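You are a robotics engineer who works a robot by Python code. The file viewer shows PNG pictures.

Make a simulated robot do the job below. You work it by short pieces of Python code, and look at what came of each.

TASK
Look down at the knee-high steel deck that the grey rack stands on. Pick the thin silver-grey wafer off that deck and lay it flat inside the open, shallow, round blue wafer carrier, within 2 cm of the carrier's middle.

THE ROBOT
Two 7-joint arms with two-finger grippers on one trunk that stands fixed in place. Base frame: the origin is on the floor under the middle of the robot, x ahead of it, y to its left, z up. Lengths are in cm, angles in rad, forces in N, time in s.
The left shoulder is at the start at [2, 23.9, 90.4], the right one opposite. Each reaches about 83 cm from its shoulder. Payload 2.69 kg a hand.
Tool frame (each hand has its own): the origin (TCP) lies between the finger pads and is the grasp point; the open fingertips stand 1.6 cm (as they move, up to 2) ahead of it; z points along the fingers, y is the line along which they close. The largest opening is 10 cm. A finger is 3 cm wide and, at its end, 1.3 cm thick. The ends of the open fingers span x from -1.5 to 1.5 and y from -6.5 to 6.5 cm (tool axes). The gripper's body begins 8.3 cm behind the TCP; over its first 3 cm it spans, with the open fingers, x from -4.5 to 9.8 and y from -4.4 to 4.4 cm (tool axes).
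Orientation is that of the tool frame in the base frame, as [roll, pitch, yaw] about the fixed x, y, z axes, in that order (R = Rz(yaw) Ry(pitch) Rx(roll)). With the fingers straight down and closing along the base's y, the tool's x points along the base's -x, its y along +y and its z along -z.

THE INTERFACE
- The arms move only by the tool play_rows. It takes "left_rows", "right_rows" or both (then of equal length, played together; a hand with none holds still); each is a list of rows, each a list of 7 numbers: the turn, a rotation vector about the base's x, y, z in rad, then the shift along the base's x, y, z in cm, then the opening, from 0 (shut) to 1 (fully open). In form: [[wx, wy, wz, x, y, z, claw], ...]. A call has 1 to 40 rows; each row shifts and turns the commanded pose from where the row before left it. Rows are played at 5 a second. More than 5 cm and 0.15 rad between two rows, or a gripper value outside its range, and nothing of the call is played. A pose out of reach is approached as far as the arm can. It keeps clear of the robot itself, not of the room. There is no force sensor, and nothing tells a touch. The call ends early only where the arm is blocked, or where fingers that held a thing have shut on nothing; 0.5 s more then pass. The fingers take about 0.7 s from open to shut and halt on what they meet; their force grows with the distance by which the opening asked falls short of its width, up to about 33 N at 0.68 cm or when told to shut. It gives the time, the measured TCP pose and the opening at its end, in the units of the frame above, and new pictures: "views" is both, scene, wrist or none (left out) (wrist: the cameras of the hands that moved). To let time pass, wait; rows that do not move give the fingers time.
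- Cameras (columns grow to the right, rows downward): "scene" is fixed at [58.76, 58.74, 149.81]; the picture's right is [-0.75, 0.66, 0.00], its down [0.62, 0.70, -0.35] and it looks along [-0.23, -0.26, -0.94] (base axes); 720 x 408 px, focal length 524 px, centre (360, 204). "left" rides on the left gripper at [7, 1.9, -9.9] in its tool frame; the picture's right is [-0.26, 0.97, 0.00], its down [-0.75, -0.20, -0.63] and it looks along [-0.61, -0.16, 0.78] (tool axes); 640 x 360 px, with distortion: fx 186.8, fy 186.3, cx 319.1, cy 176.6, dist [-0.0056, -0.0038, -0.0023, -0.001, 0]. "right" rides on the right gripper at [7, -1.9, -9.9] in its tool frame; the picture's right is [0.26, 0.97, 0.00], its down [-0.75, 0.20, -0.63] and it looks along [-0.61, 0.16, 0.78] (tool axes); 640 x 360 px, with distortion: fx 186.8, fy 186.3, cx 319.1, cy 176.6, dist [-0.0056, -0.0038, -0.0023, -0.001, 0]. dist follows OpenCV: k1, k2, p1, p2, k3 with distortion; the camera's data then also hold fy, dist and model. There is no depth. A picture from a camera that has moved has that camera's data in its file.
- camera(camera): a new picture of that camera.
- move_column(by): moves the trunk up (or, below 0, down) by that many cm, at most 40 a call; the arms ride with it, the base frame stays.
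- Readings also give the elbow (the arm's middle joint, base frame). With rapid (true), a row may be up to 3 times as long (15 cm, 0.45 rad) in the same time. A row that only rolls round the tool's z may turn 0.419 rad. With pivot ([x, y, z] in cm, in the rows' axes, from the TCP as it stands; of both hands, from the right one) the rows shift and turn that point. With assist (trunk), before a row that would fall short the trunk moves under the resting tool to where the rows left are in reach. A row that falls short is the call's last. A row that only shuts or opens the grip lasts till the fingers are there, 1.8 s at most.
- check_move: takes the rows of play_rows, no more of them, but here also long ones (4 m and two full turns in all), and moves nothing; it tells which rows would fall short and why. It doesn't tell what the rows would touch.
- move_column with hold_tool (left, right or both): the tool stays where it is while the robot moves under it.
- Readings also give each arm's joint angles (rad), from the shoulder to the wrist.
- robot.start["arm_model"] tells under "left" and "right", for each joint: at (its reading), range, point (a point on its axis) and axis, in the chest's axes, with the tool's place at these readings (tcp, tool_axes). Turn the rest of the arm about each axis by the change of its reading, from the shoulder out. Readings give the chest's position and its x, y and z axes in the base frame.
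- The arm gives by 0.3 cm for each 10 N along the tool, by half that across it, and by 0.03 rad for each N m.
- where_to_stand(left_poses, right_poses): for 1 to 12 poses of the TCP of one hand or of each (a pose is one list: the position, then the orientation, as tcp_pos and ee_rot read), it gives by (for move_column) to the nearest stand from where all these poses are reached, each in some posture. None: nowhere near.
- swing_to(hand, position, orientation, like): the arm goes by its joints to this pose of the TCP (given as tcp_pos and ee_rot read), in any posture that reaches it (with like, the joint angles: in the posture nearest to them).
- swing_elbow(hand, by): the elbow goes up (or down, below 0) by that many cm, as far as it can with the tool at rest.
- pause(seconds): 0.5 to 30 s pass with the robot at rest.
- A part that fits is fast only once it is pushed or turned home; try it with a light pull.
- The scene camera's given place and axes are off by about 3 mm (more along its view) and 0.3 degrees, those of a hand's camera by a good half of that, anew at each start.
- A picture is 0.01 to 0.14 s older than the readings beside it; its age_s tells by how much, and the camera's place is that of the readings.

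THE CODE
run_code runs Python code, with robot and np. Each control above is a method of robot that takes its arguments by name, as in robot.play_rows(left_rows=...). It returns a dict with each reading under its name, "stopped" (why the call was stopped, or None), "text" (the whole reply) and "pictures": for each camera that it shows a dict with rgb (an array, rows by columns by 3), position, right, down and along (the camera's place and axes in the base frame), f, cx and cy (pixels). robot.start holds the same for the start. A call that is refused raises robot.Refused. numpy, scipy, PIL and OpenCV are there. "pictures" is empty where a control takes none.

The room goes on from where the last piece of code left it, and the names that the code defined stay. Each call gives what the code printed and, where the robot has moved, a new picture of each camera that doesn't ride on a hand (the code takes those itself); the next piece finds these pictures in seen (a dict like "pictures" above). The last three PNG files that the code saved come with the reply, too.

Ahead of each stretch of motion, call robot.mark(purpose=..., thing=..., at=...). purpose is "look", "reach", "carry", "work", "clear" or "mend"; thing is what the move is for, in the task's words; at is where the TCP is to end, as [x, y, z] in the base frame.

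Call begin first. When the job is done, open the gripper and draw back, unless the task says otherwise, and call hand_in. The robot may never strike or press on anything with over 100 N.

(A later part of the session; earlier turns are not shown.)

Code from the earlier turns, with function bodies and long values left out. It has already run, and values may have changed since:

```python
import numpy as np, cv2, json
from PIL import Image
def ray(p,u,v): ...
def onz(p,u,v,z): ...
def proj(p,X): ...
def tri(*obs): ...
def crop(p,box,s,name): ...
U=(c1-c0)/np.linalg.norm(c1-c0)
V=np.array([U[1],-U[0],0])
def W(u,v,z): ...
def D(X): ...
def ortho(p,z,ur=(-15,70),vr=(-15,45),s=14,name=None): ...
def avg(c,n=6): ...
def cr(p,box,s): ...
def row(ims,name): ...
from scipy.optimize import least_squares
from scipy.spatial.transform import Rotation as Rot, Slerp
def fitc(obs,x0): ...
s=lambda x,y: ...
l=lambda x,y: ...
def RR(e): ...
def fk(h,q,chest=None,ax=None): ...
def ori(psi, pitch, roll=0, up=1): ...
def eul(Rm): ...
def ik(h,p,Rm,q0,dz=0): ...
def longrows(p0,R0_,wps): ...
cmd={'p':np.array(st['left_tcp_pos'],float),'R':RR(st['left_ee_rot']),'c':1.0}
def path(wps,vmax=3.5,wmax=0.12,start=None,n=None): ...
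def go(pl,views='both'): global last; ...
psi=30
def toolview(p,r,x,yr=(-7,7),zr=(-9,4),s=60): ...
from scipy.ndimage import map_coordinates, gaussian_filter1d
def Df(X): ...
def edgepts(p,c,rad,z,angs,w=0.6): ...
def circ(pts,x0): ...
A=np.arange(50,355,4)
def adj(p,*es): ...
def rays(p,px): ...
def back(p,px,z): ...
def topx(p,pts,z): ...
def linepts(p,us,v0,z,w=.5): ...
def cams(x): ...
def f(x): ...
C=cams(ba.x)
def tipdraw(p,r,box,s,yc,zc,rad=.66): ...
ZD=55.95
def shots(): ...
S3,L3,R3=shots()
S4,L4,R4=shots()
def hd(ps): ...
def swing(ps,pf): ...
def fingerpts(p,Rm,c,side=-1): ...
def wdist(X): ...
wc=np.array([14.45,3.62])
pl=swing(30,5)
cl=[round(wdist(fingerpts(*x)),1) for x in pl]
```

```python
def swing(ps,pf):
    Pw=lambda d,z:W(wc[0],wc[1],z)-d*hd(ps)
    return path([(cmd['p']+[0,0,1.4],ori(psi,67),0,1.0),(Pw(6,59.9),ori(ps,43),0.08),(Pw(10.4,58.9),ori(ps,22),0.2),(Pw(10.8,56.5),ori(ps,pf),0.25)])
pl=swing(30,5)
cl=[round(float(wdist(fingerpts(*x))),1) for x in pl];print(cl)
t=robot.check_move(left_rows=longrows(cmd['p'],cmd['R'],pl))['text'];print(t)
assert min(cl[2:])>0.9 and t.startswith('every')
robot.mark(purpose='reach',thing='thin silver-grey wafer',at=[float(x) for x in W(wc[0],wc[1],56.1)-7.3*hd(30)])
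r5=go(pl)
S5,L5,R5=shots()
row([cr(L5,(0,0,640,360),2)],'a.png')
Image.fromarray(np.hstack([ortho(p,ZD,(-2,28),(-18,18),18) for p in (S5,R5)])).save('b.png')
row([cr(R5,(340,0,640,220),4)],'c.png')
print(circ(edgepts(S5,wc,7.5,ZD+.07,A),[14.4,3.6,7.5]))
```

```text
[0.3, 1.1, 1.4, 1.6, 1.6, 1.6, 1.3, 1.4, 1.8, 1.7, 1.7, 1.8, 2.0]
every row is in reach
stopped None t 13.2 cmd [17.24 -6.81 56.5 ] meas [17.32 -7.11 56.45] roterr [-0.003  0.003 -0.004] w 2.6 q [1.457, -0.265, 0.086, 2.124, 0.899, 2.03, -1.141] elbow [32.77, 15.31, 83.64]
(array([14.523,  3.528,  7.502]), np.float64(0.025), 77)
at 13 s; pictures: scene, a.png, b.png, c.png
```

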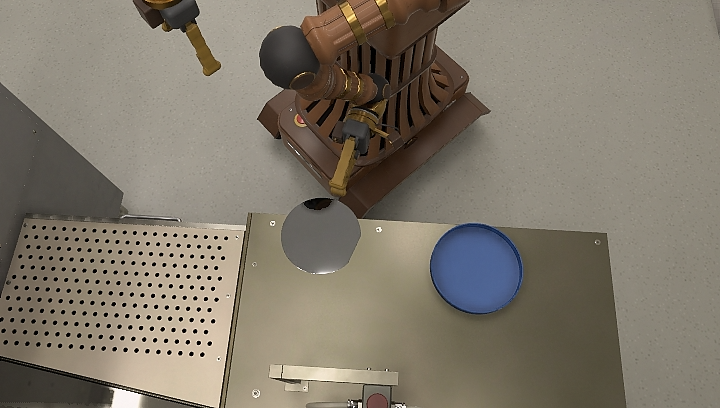

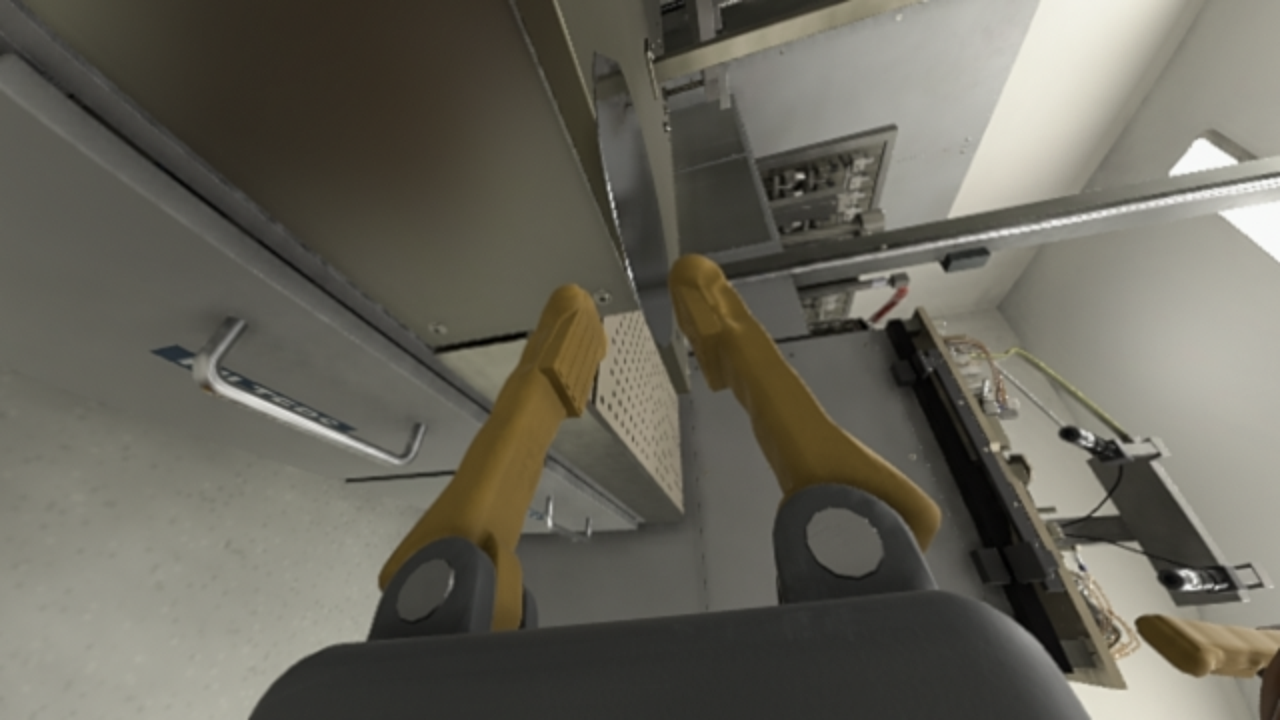

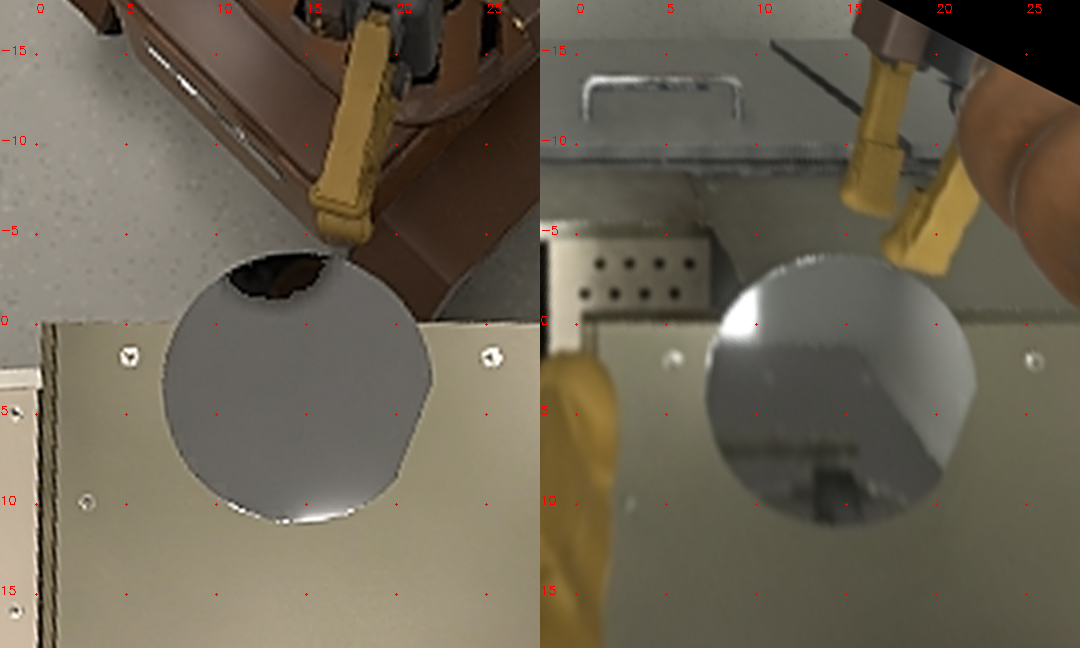

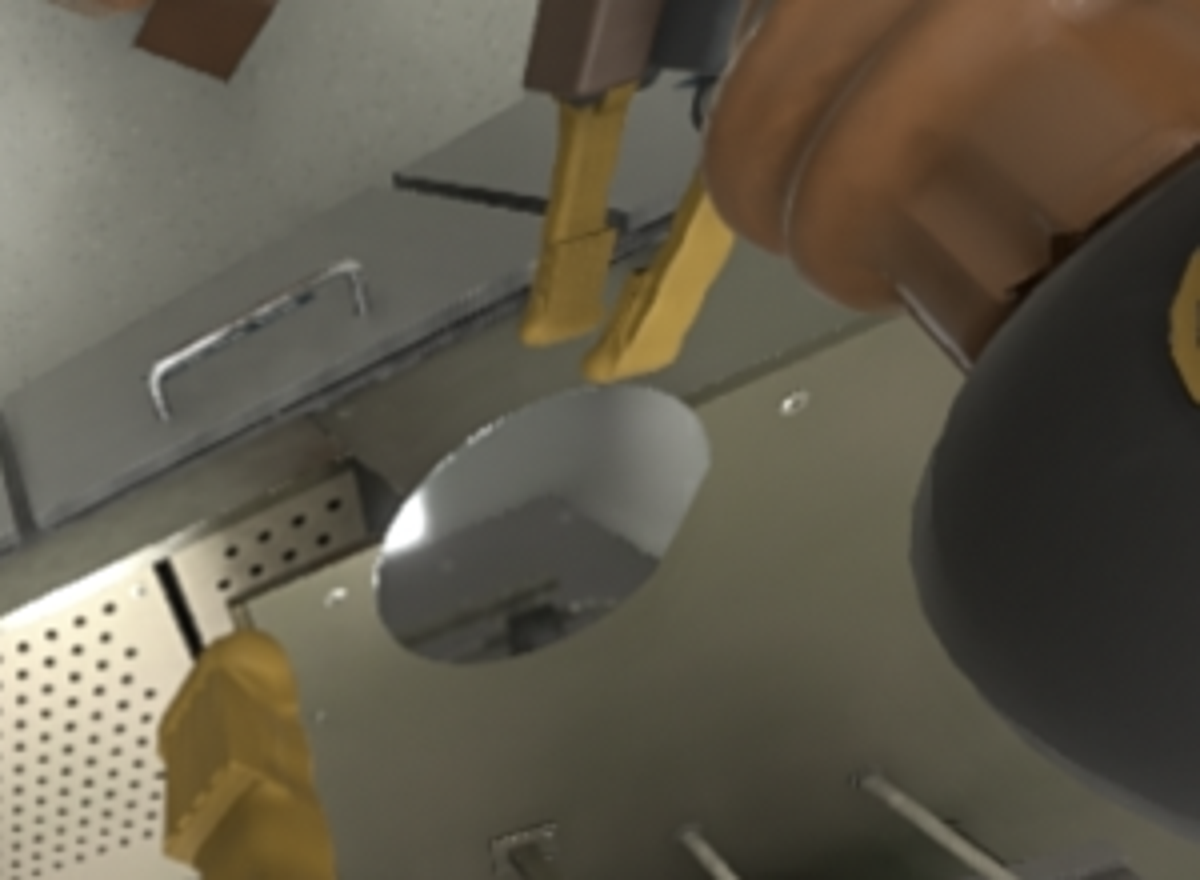

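```python
def over(p,box,s,curves):
    im=np.array(cr(p,box,s))
    for X,col in curves:
        q=(proj(p,X)+.5-box[:2])*s
        for a in q:
            if abs(a).max()<5000: cv2.circle(im,tuple(int(round(v)) for v in a),1,col,-1)
    return Image.fromarray(im)
def ring(c,r,z,n=120): return np.array([W(c[0]+r*np.cos(a),c[1]+r*np.sin(a),z) for a in np.linspace(0,2*np.pi,n)])
wc=np.array([14.5,3.55])
row([over(L5,(270,15,380,205),6,[(ring(wc,7.5,56.0),(255,0,0)),(np.array([W(u,-.15,55.95) for u in np.arange(0,28,.4)]),(0,255,0))]),tipdraw(L5,r5,(265,115,375,215),8,2.0,1.3)],'a.png')
print(Df(L5['position']),Df(cmd['p']+cmd['R']@[7,1.9,-9.9]))
```

```text
[ 26.27366533 -14.48088318  59.31585541] [ 26.5150871  -14.36748675  59.25561178]
at 13 s; pictures: a.png
```

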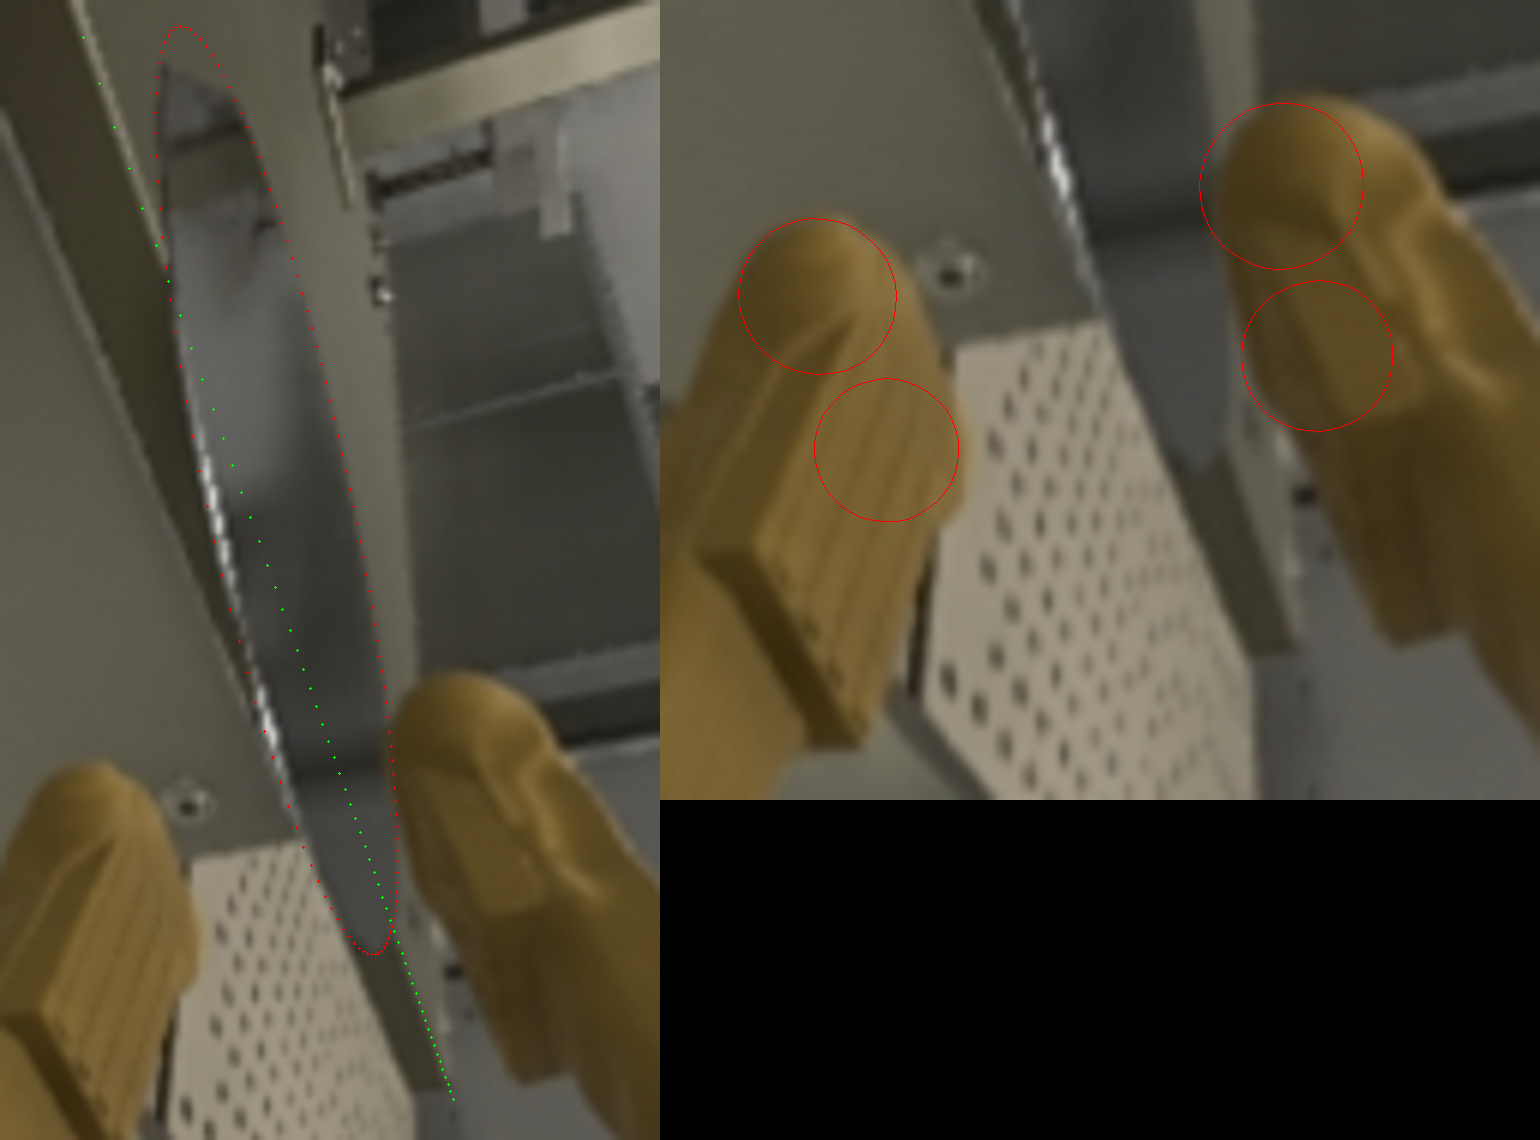

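```python
G=W(wc[0],wc[1],56.22)-7.25*hd(30)
pl=path([(G,ori(30,5),0.15)],vmax=1.3)
pl+= [(G,ori(30,5),c) for c in (0.0,0.0)]
t=robot.check_move(left_rows=longrows(cmd['p'],cmd['R'],pl))['text'];print(t);assert t.startswith('every')
robot.mark(purpose='reach',thing='thin silver-grey wafer',at=[float(x) for x in G])
r6=go(pl)
S6,L6,R6=shots()
row([cr(L6,(0,0,640,360),2)],'a.png')
Image.fromarray(np.hstack([ortho(p,ZD,(-2,28),(-18,18),18) for p in (S6,R6)])).save('b.png')
row([cr(L6,(260,0,380,230),5)],'c.png')
print(circ(edgepts(S6,wc,7.5,ZD+.07,A),[14.4,3.6,7.5]));print(r6['text'])
```

```text
every row is in reach
stopped None t 15.3 cmd [16.38 -3.45 56.22] meas [16.54 -3.56 56.22] roterr [-0.001  0.004 -0.005] w 0.09 q [1.497, -0.239, 0.021, 2.084, 0.824, 1.937, -1.175] elbow [33.16, 16.17, 85.07]
(array([14.523,  3.476,  7.508]), np.float64(0.026), 77)
t: 15.3
left_tcp_pos: [37.99, 28.5, 56.22]
left_ee_rot: [1.662, -0.001, 2.089]
left_gripper_width: 0.09
left_joint angles: [1.497, -0.239, 0.021, 2.084, 0.824, 1.937, -1.175]
left_elbow: [33.16, 16.17, 85.07]
right_tcp_pos: [43.04, -0.12, 79.97]
right_ee_rot: [-3.14, 0.0, -3.141]
right_gripper_width: 9.99
right_joint angles: [2.042, 0.215, 1.321, 1.609, 2.014, 1.424, -1.838]
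right_elbow: [30.67, -27.93, 104.15]
left joints allow a turn about the tool's z of: [0.524, -4.189]
trunk travel left (down, up): [-13.1, 55.9]
chest position: [1.61, 0.11, 90.26]
chest axes: [[0.9999, 0.0, -0.0173], [0.0, 1.0, 0.0], [0.0173, 0.0, 0.9999]]
at 15 s; pictures: scene, a.png, b.png, c.png
```

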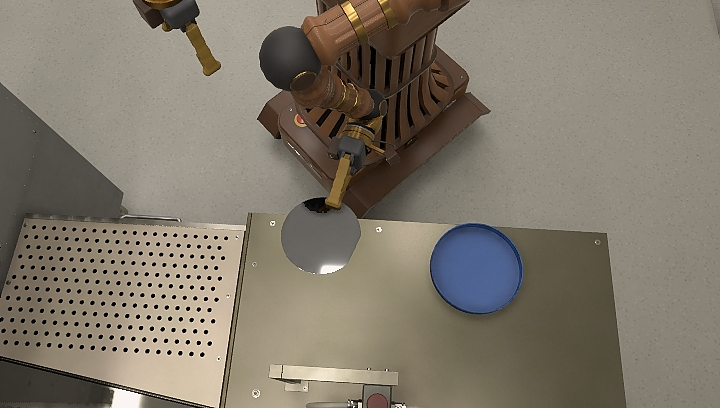

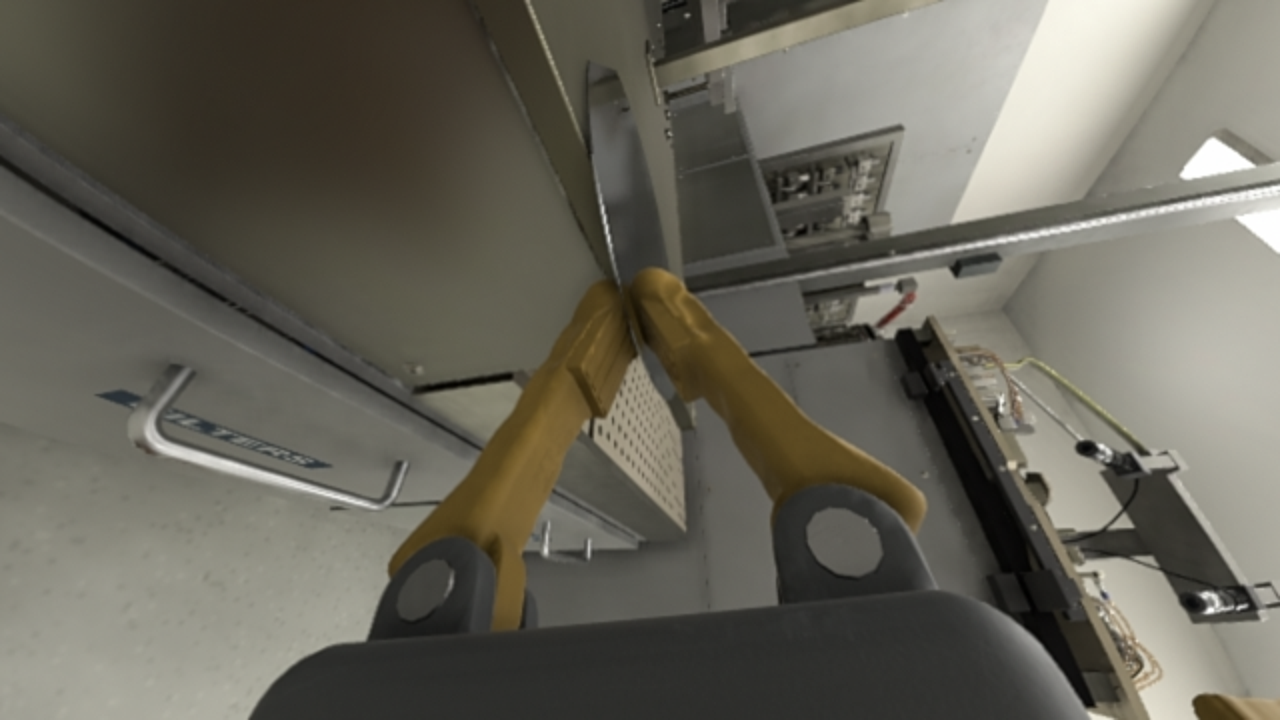

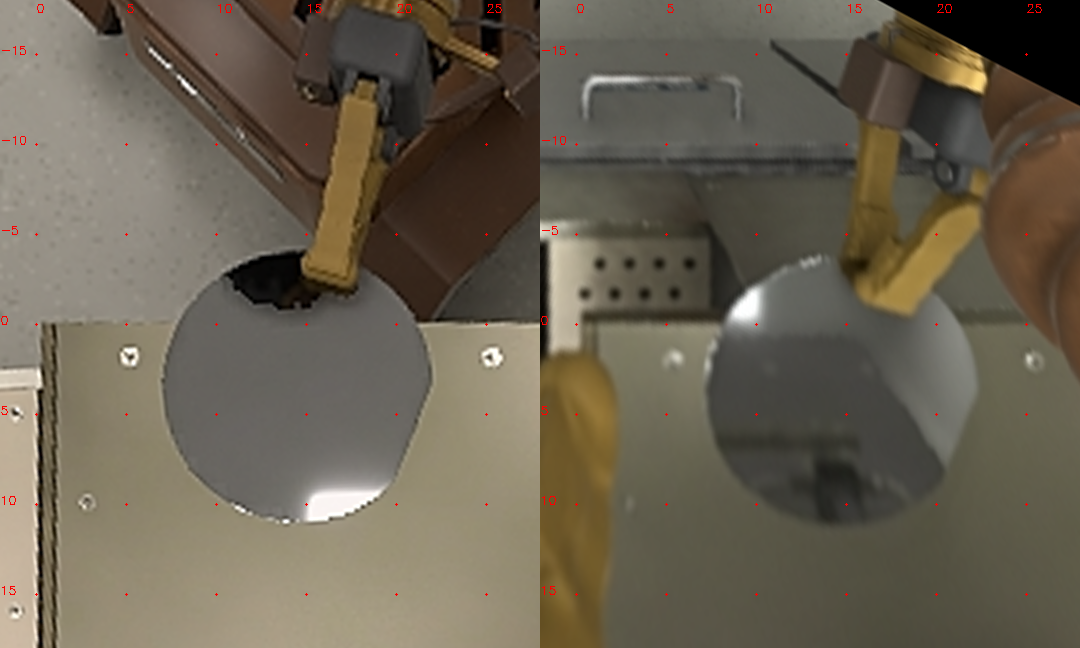

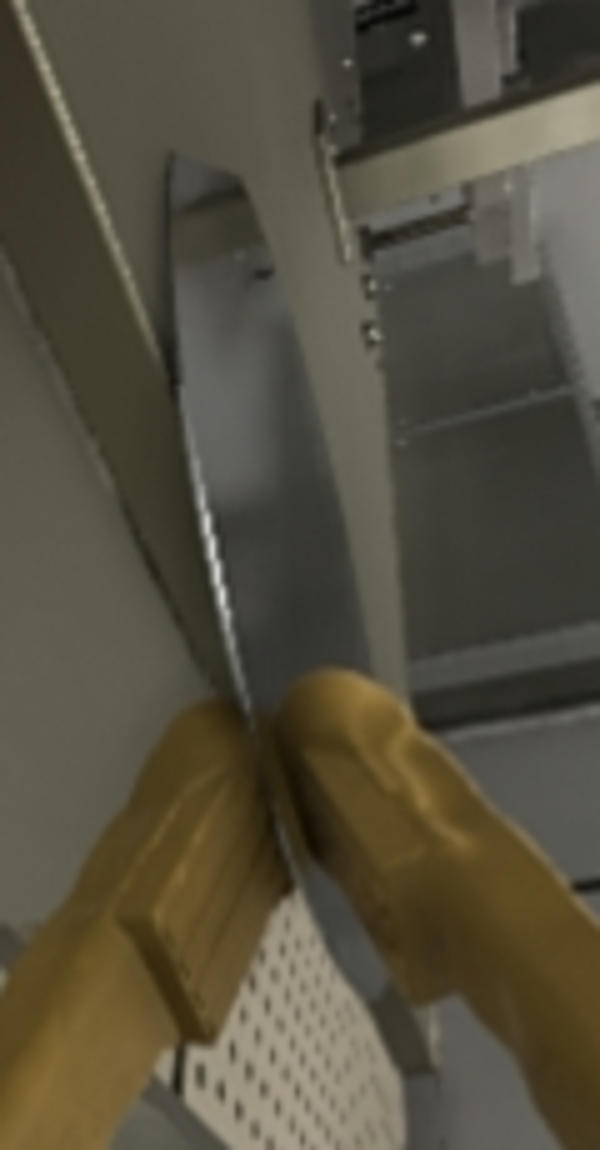

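```python
robot.mark(purpose='carry',thing='thin silver-grey wafer',at=[float(x) for x in W(43.3,2,59.5)])
pl=path([(G+[0,0,2.6],ori(30,5),0),(W(20,-1.8,61.2),ori(32,6),0)],vmax=1.3)
t=robot.check_move(left_rows=longrows(cmd['p'],cmd['R'],pl))['text'];print(t);assert t.startswith('every')
r7=go(pl)
S7,L7,R7=shots()
row([cr(L7,(0,0,640,360),2)],'a.png')
row([cr(R7,(400,40,640,220),4),cr(L7,(260,0,380,230),4)],'c.png')
```

```text
every row is in reach
stopped None t 17.4 cmd [20.  -1.8 61.2] meas [20.26 -1.91 61.11] roterr [ 0.004  0.003 -0.005] w 0.09 q [1.62, -0.175, -0.01, 2.283, 0.792, 1.96, -1.094] elbow [33.76, 18.7, 88.89]
at 17 s; pictures: scene, a.png, c.png
```

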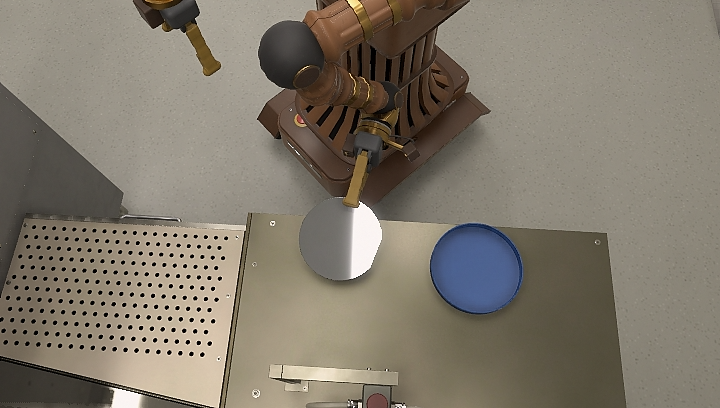

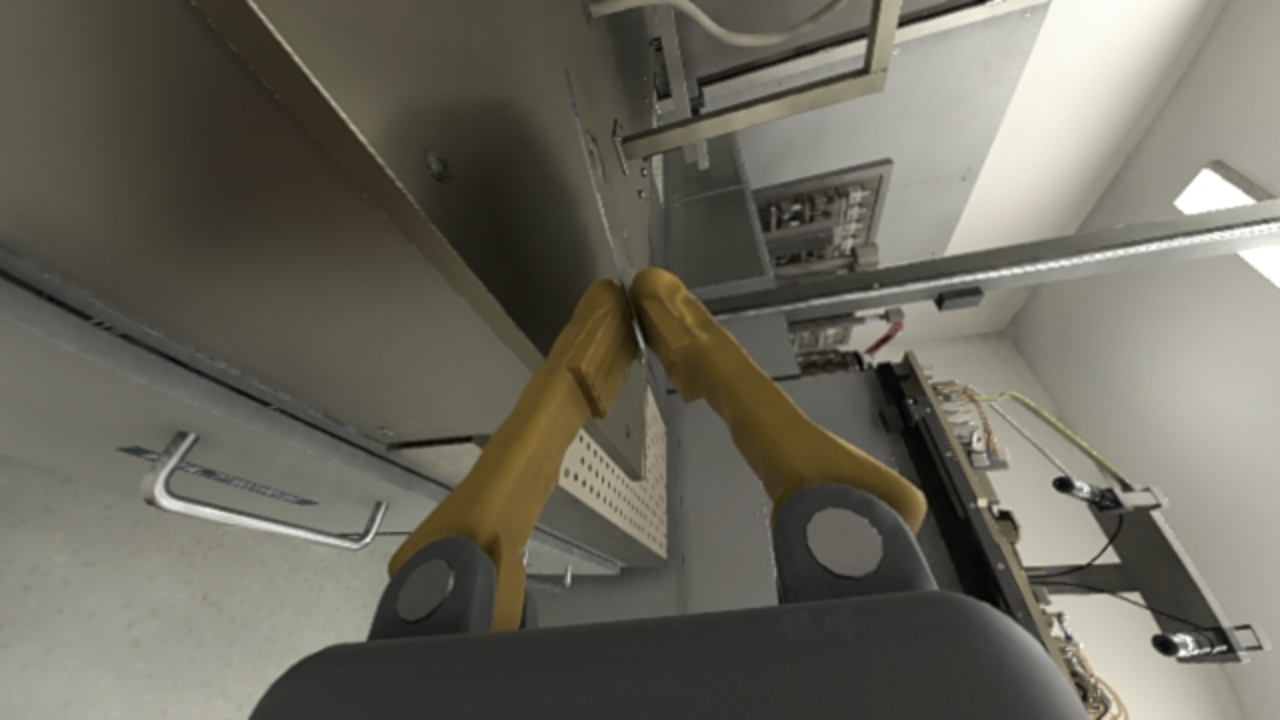

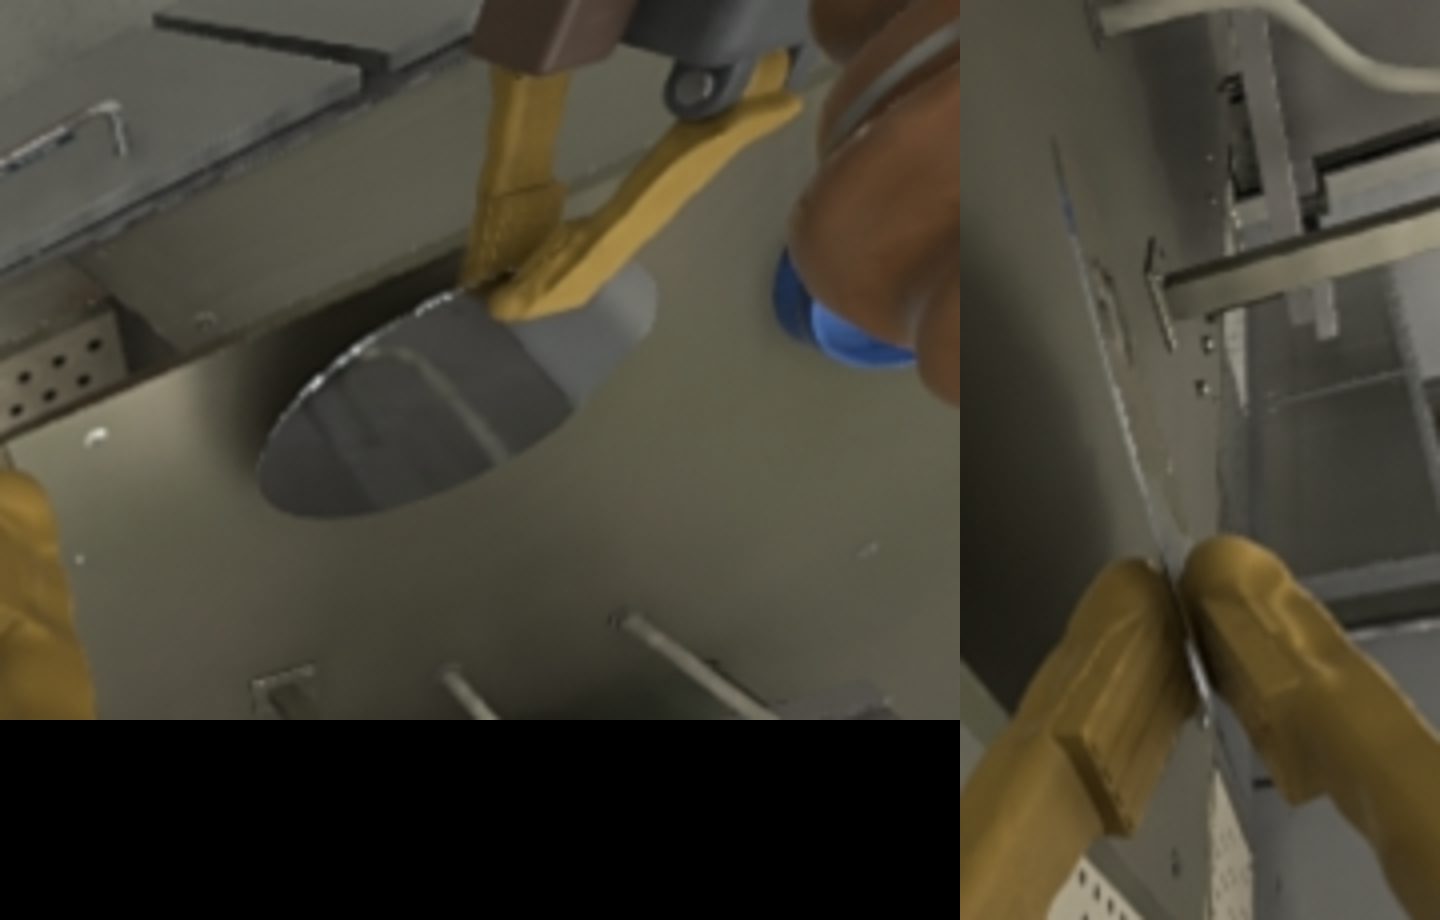

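```python
def disc(x,angs,rad=7.5):
    Rm=Rot.from_rotvec([x[3],x[4],0]).as_matrix();a=np.radians(np.asarray(angs,float))[:,None]
    return x[:3]+(np.reshape(rad,(-1,1))*(np.cos(a)*U+np.sin(a)*V))@Rm.T
def discedges(p,x,angs,w=.7,rad=7.5):
    out=[]
    for a in angs:
        q=proj(p,disc(x,np.full(61,a),np.linspace(rad-w,rad+w,61)))
        if q.min()<1 or q[:,0].max()>p['rgb'].shape[1]-2 or q[:,1].max()>p['rgb'].shape[0]-2: continue
        v=np.stack([map_coordinates(p['rgb'][...,k].astype(float),[q[:,1],q[:,0]],order=1) for k in range(3)],1)
        out.append(q[np.linalg.norm(gaussian_filter1d(v,4,axis=0,order=1),axis=1).argmax()])
    return np.array(out)
def fitdisc(views,x,its=3):
    for it in range(its):
        ob=[(p,discedges(p,x,an,.8 if it==0 else .45)) for p,an in views]
        def f(x):
            n=Rot.from_rotvec([x[3],x[4],0]).as_matrix()[:,2];res=[]
            for p,px in ob:
                d=rays(p,px);X=p['position']+d*((x[:3]-p['position'])@n/(d@n))[:,None];res.append(np.linalg.norm(X-x[:3],axis=1)-7.5)
            return np.concatenate(res)
        r=least_squares(f,x,loss='cauchy',f_scale=.08);x=r.x
    n=Rot.from_rotvec([x[3],x[4],0]).as_matrix()[:,2]
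    print('centre',D(x[:3]),'tilt',np.degrees(np.arccos(n[2])).round(1),'dir',np.degrees(np.arctan2(n[1],n[0])).round(1),'low',disc(x,np.arange(360))[:,2].min().round(2),'res',np.median(abs(r.fun)).round(3))
    return x
def guess(p,ps,pitch,droop):
    t=np.radians(pitch+droop);c=p+ori(ps,pitch)[:,2]*1.05+6.3*ori(ps,pitch+droop)[:,2];return np.r_[c,(ori(ps,0)[:,0]*t)[:2]]
An=np.r_[np.arange(55,255,5),np.arange(320,350,5)]
x7=fitdisc([(S7,An),(R7,An)],guess(np.array(r7['left_tcp_pos']),32,6,8.5))
print(RR(r7['left_ee_rot']).T@(x7[:3]-r7['left_tcp_pos']))
# carrier silhouette from blueness
def blueedge(p,c,z,angs,rad=8.4,w=.8):
    out=[];im=p['rgb'].astype(float);b=(im[...,2]-im[...,0])
    for a in np.radians(angs):
        q=proj(p,np.array([W(c[0]+r*np.cos(a),c[1]+r*np.sin(a),z) for r in np.linspace(rad-w,rad+w,81)]))
        if q.min()<1 or q[:,0].max()>im.shape[1]-2: continue
        v=map_coordinates(b,[q[:,1],q[:,0]],order=1);out.append(q[gaussian_filter1d(v,4,order=1).argmin()])
    return np.array(out)
ob=[(C['S0'],blueedge(C['S0'],(43.2,8.5),57.6,np.arange(200,420,8))),(C['L0'],blueedge(C['L0'],(43.2,8.5),57.6,np.arange(0,115,5))),(C['R0'],blueedge(C['R0'],(43.2,8.5),57.6,np.arange(60,115,5)))]
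r=least_squares(lambda x:np.concatenate([np.linalg.norm(back(p,px,x[2])-x[:2],axis=1)-x[3] for p,px in ob]),[43.2,8.5,57.6,8.4]);print('rim',r.x.round(2),r.fun.std());car=r.x
ob2=[(C['L0'],blueedge(C['L0'],(43.2,8.5),ZD,np.arange(175,260,5))),(C['R0'],blueedge(C['R0'],(43.2,8.5),ZD,np.arange(150,245,5)))]
for p,px in ob2: print(np.linalg.norm(back(p,px,ZD)-car[:2],axis=1).round(2))
cv=[(ring(car,car[3],car[2]),(255,0,0)),(ring(car,8.1,ZD+.25),(255,255,0))]
row([over(C['S0'],(420,215,535,325),6,cv),over(C['L0'],(400,0,565,125),6,cv)],'a.png')
cv=[(disc(x7,np.arange(0,360,4)),(255,0,0))]
row([over(R7,(440,80,600,200),5,cv),over(L7,(260,0,380,230),4,cv)],'b.png')
```

```text
centre [18.41  5.04 59.64] tilt 10.9 dir 40.6 low 58.23 res 0.048
[-0.20815    -0.7037855   7.30145992]
rim [43.19  8.37 57.86  8.31] 0.02793668472097787
[8.39 8.32 8.2  8.15 8.08 8.03 7.92 8.21 7.72 7.67 8.24 8.2  8.21 8.22
 8.24 8.26 8.25]
[8.15 8.12 8.13 8.1  8.11 8.07 8.06 8.13 8.1  8.05 8.02 8.03 8.1  8.07
 8.04 8.03 8.05 8.06 8.06]
at 17 s; pictures: a.png, b.png
```

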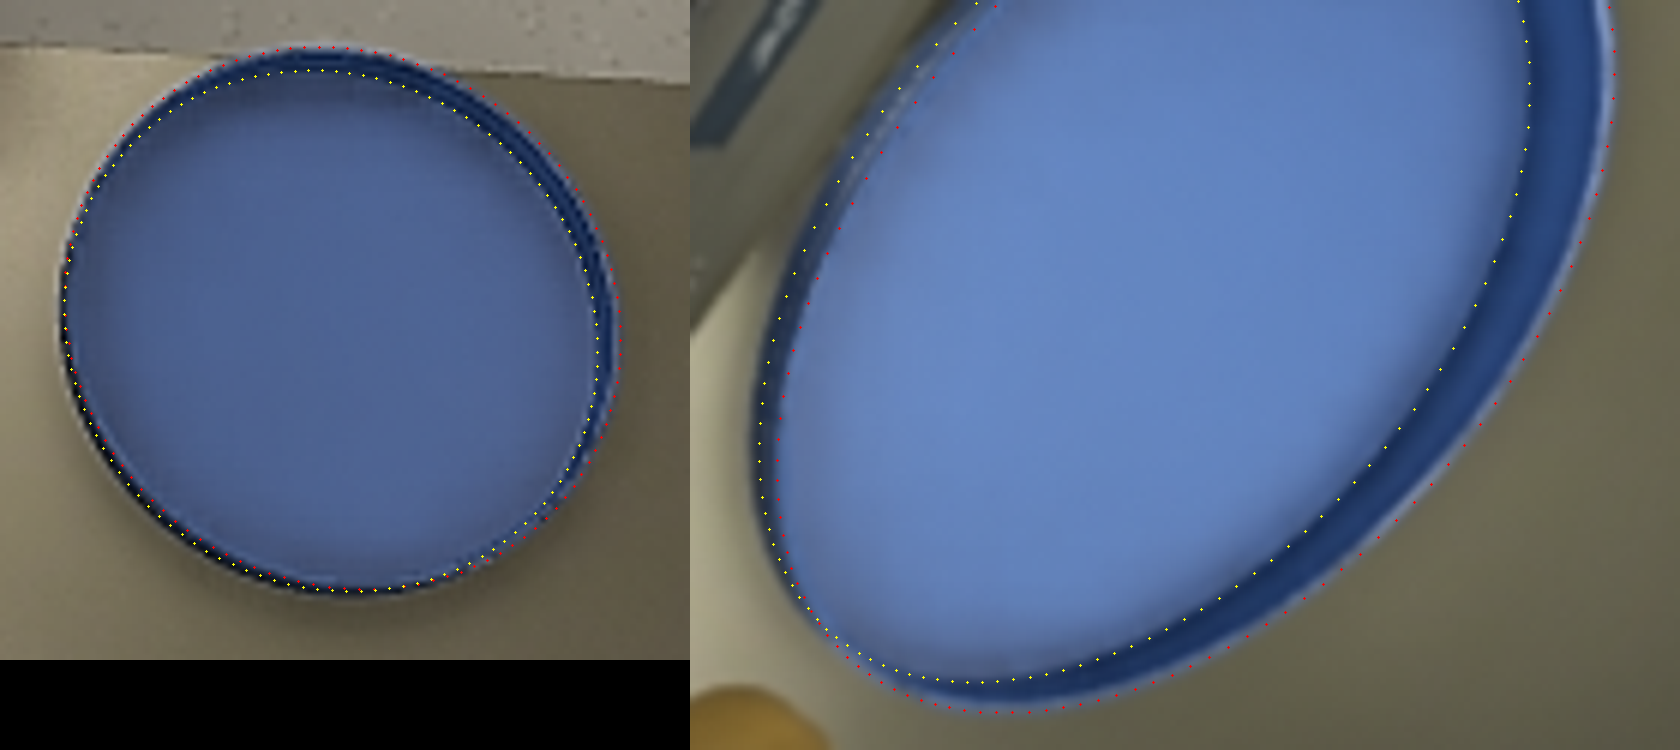

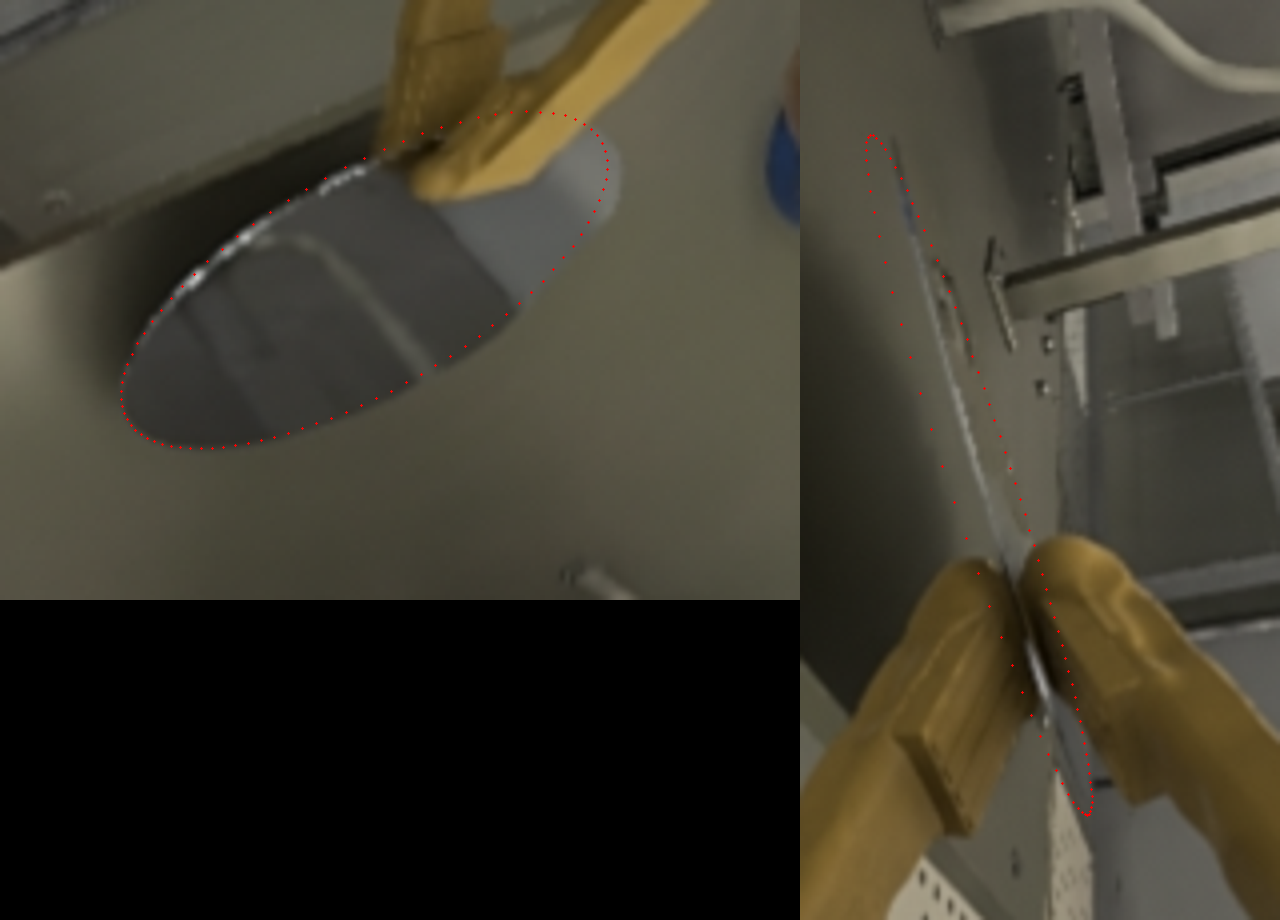

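```python
CC=W(43.2,8.4,0);K=np.array([0,0,1.])
def pinchpose(ps,pitch,d,z,c=0,lat=0):
    Rm=ori(ps,pitch);return (CC-d*hd(ps)+z*K+lat*Rm[:,0]-Rm[:,2]*1.05,Rm,c)
for ps in (25,35,45,60,75):
    pl=path([(W(27,-.6,63.4),ori(32+(ps-32)*.3,6),0),pinchpose(ps,6,6.0,63.0)],vmax=2.6)
    s1=dict(zip('pRc',pl[-1]))
    pl2=path([pinchpose(ps,18,5.8,59.6),pinchpose(ps,65,4.6,59.6,.2),pinchpose(ps,65,7.5,63,.2)],start=s1)
    print(ps,len(pl),len(pl2),robot.check_move(left_rows=longrows(cmd['p'],cmd['R'],pl+pl2))['text'])
    q=np.array(r7['left_joint angles']);qs=[]
    for p,Rm,c in pl+pl2: q,e=ik('left',p,Rm,q);qs.append(np.r_[q,e])
    print(np.max(qs,0).round(2))
```

```text
25 13 12 every row is in reach
[ 1.62  0.01 -0.02  2.44  0.96  2.01  0.24  0.01]
35 12 12 every row is in reach
[ 1.62 -0.04 -0.02  2.48  0.83  2.01  0.06  0.  ]
45 12 12 every row is in reach
[ 1.72  0.09 -0.01  2.51  0.79  2.01 -0.19  0.06]
60 11 12 every row is in reach
[ 2.41  0.36 -0.01  2.51  0.84  1.98 -0.82  0.09]
75 10 12 every row is in reach
[ 2.52  0.5   0.    2.46  1.06  1.95 -1.    0.  ]
at 17 s; pictures: scene
```

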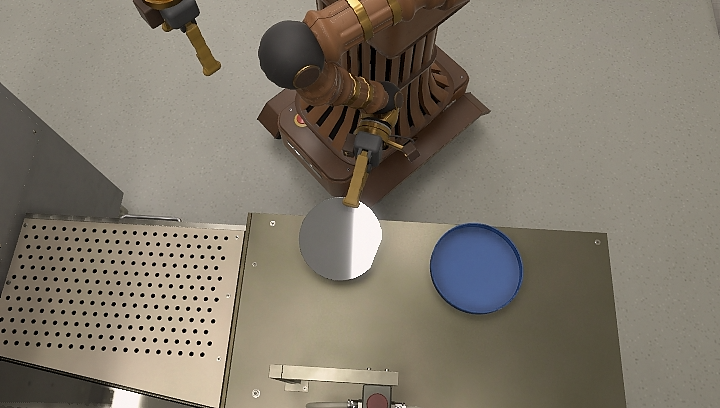

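```python
ps=32
pl=path([(W(27,-.2,63.4),ori(ps,8),0),pinchpose(ps,9,6.0,63.2)],vmax=2.4)
t=robot.check_move(left_rows=longrows(cmd['p'],cmd['R'],pl))['text'];print(t);assert t.startswith('every')
robot.mark(purpose='carry',thing='thin silver-grey wafer',at=[float(x) for x in pinchpose(ps,20,5.8,59.6)[0]])
r8=go(pl)
S8,L8,R8=shots()
row([cr(L8,(0,0,640,360),2)],'a.png')
x8=guess(np.array(r8['left_tcp_pos']),32,9,8.5);print(D(x8[:3]))
cv=[(disc(x8,np.arange(0,360,4)),(255,0,0)),(ring(car,car[3],car[2]),(0,255,0))]
row([over(S8,(420,185,545,325),6,cv),over(L8,(200,0,380,230),4,cv)],'b.png')
row([over(R8,(400,0,640,220),4,cv)],'c.png')
```

```text
every row is in reach
stopped None t 20.5 cmd [44.78  1.54 63.36] meas [45.11  1.3  63.56] roterr [ 0.     0.001 -0.006] w 0.09 q [0.948, -0.061, -0.78, 2.349, 0.824, 2.007, -0.08] elbow [27.1, 23.82, 69.95]
[43.53  8.17 61.5 ]
at 20 s; pictures: scene, a.png, b.png, c.png
```

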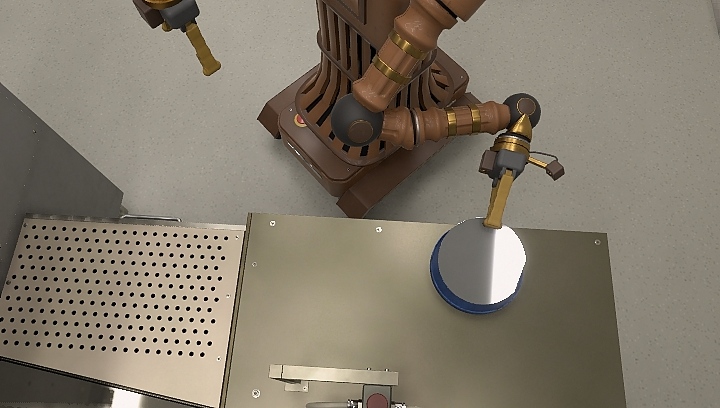

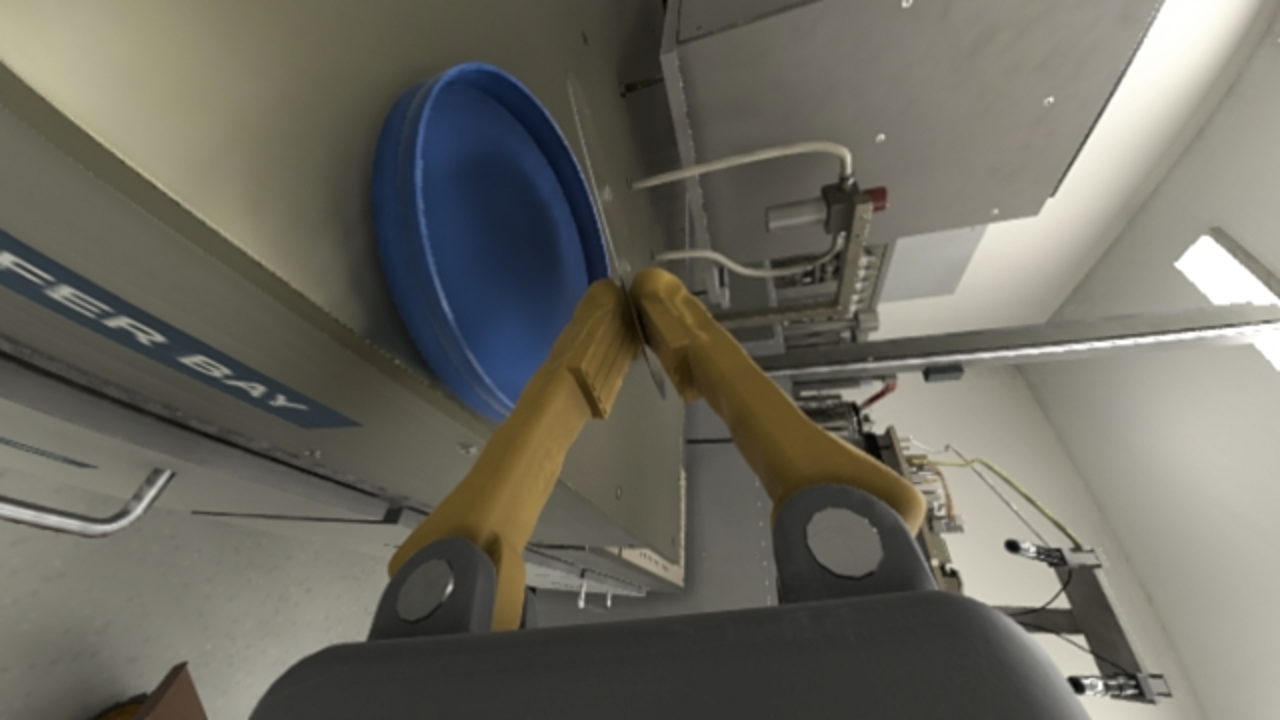

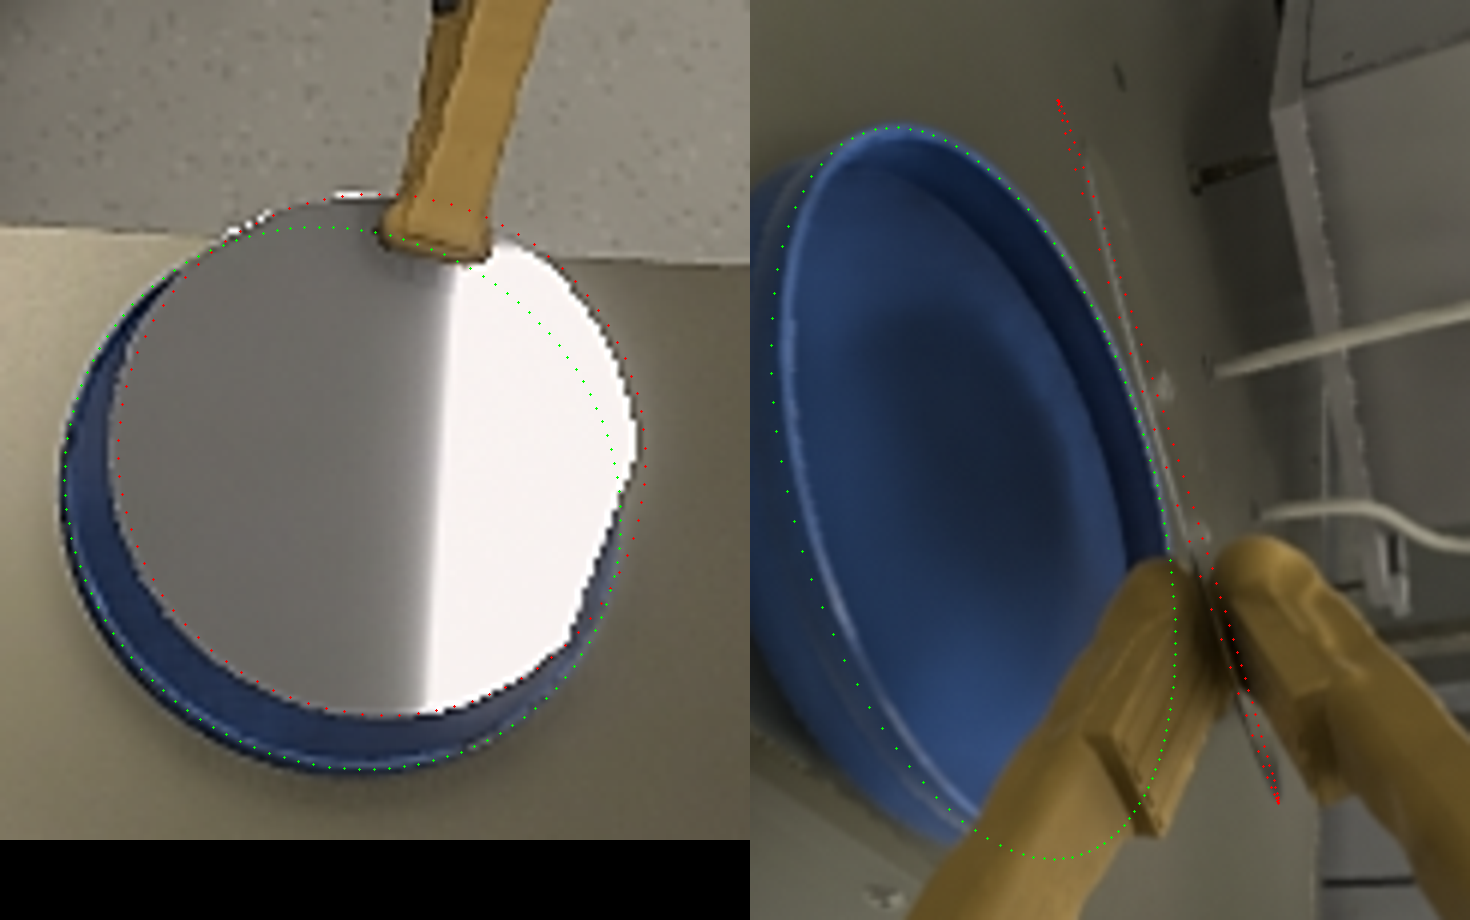

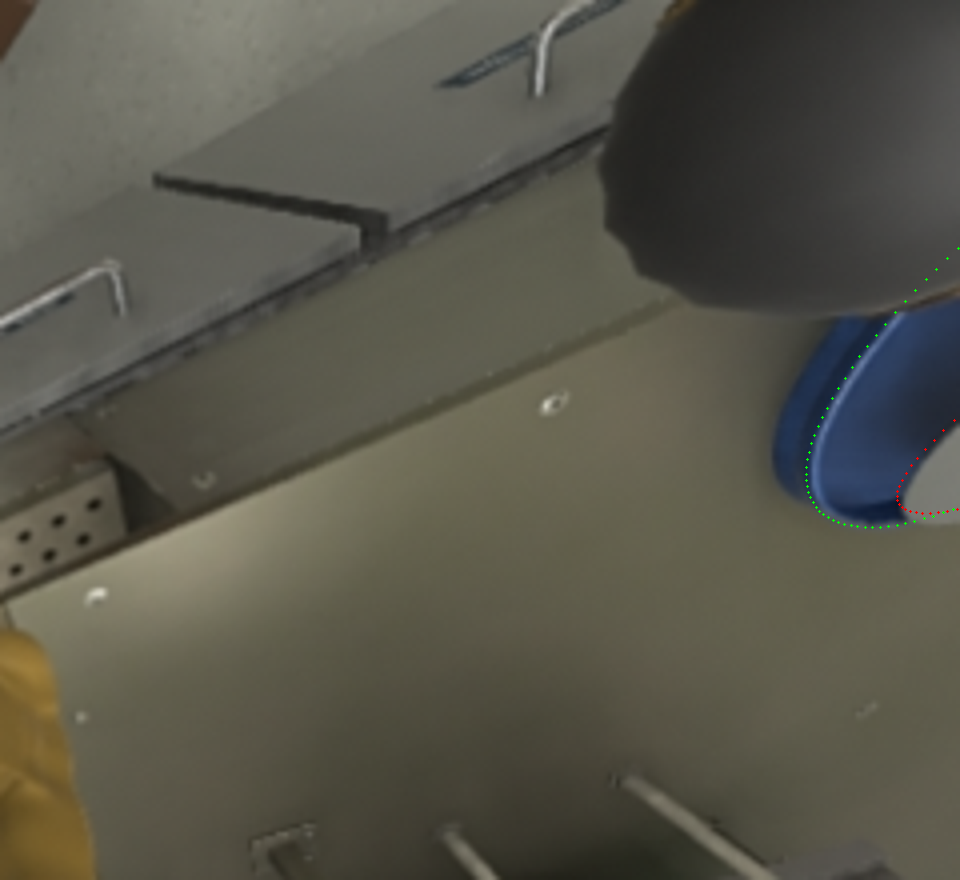

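```python
pl=path([pinchpose(ps,11,5.75,61.1,0,-.05),pinchpose(ps,18,5.55,60.05,0,-.05)],vmax=0.9,wmax=.07)
t=robot.check_move(left_rows=longrows(cmd['p'],cmd['R'],pl))['text'];print(t,len(pl));assert t.startswith('every')
robot.mark(purpose='carry',thing='thin silver-grey wafer',at=[float(x) for x in pl[-1][0]])
r9=go(pl)
S9,L9,R9=shots()
row([cr(L9,(0,0,640,360),2)],'a.png')
x9=guess(np.array(r9['left_tcp_pos']),32,18,-1.5);print(D(x9[:3]))
cv=[(disc(x9,np.arange(0,360,4)),(255,0,0)),(ring(car,car[3],car[2]),(0,255,0))]
row([over(S9,(420,185,545,325),6,cv),over(L9,(220,30,380,230),5,cv)],'b.png')
row([over(R9,(560,50,640,150),8,cv)],'c.png')
```

```text
every row is in reach 7
stopped None t 22.3 cmd [44.62  2.01 60.37] meas [44.89  1.73 60.48] roterr [ 0.004 -0.    -0.005] w 0.09 q [0.852, -0.173, -0.904, 2.339, 0.726, 1.848, -0.024] elbow [24.69, 20.52, 68.1]
[43.3   8.59 58.37]
at 22 s; pictures: scene, a.png, b.png, c.png
```

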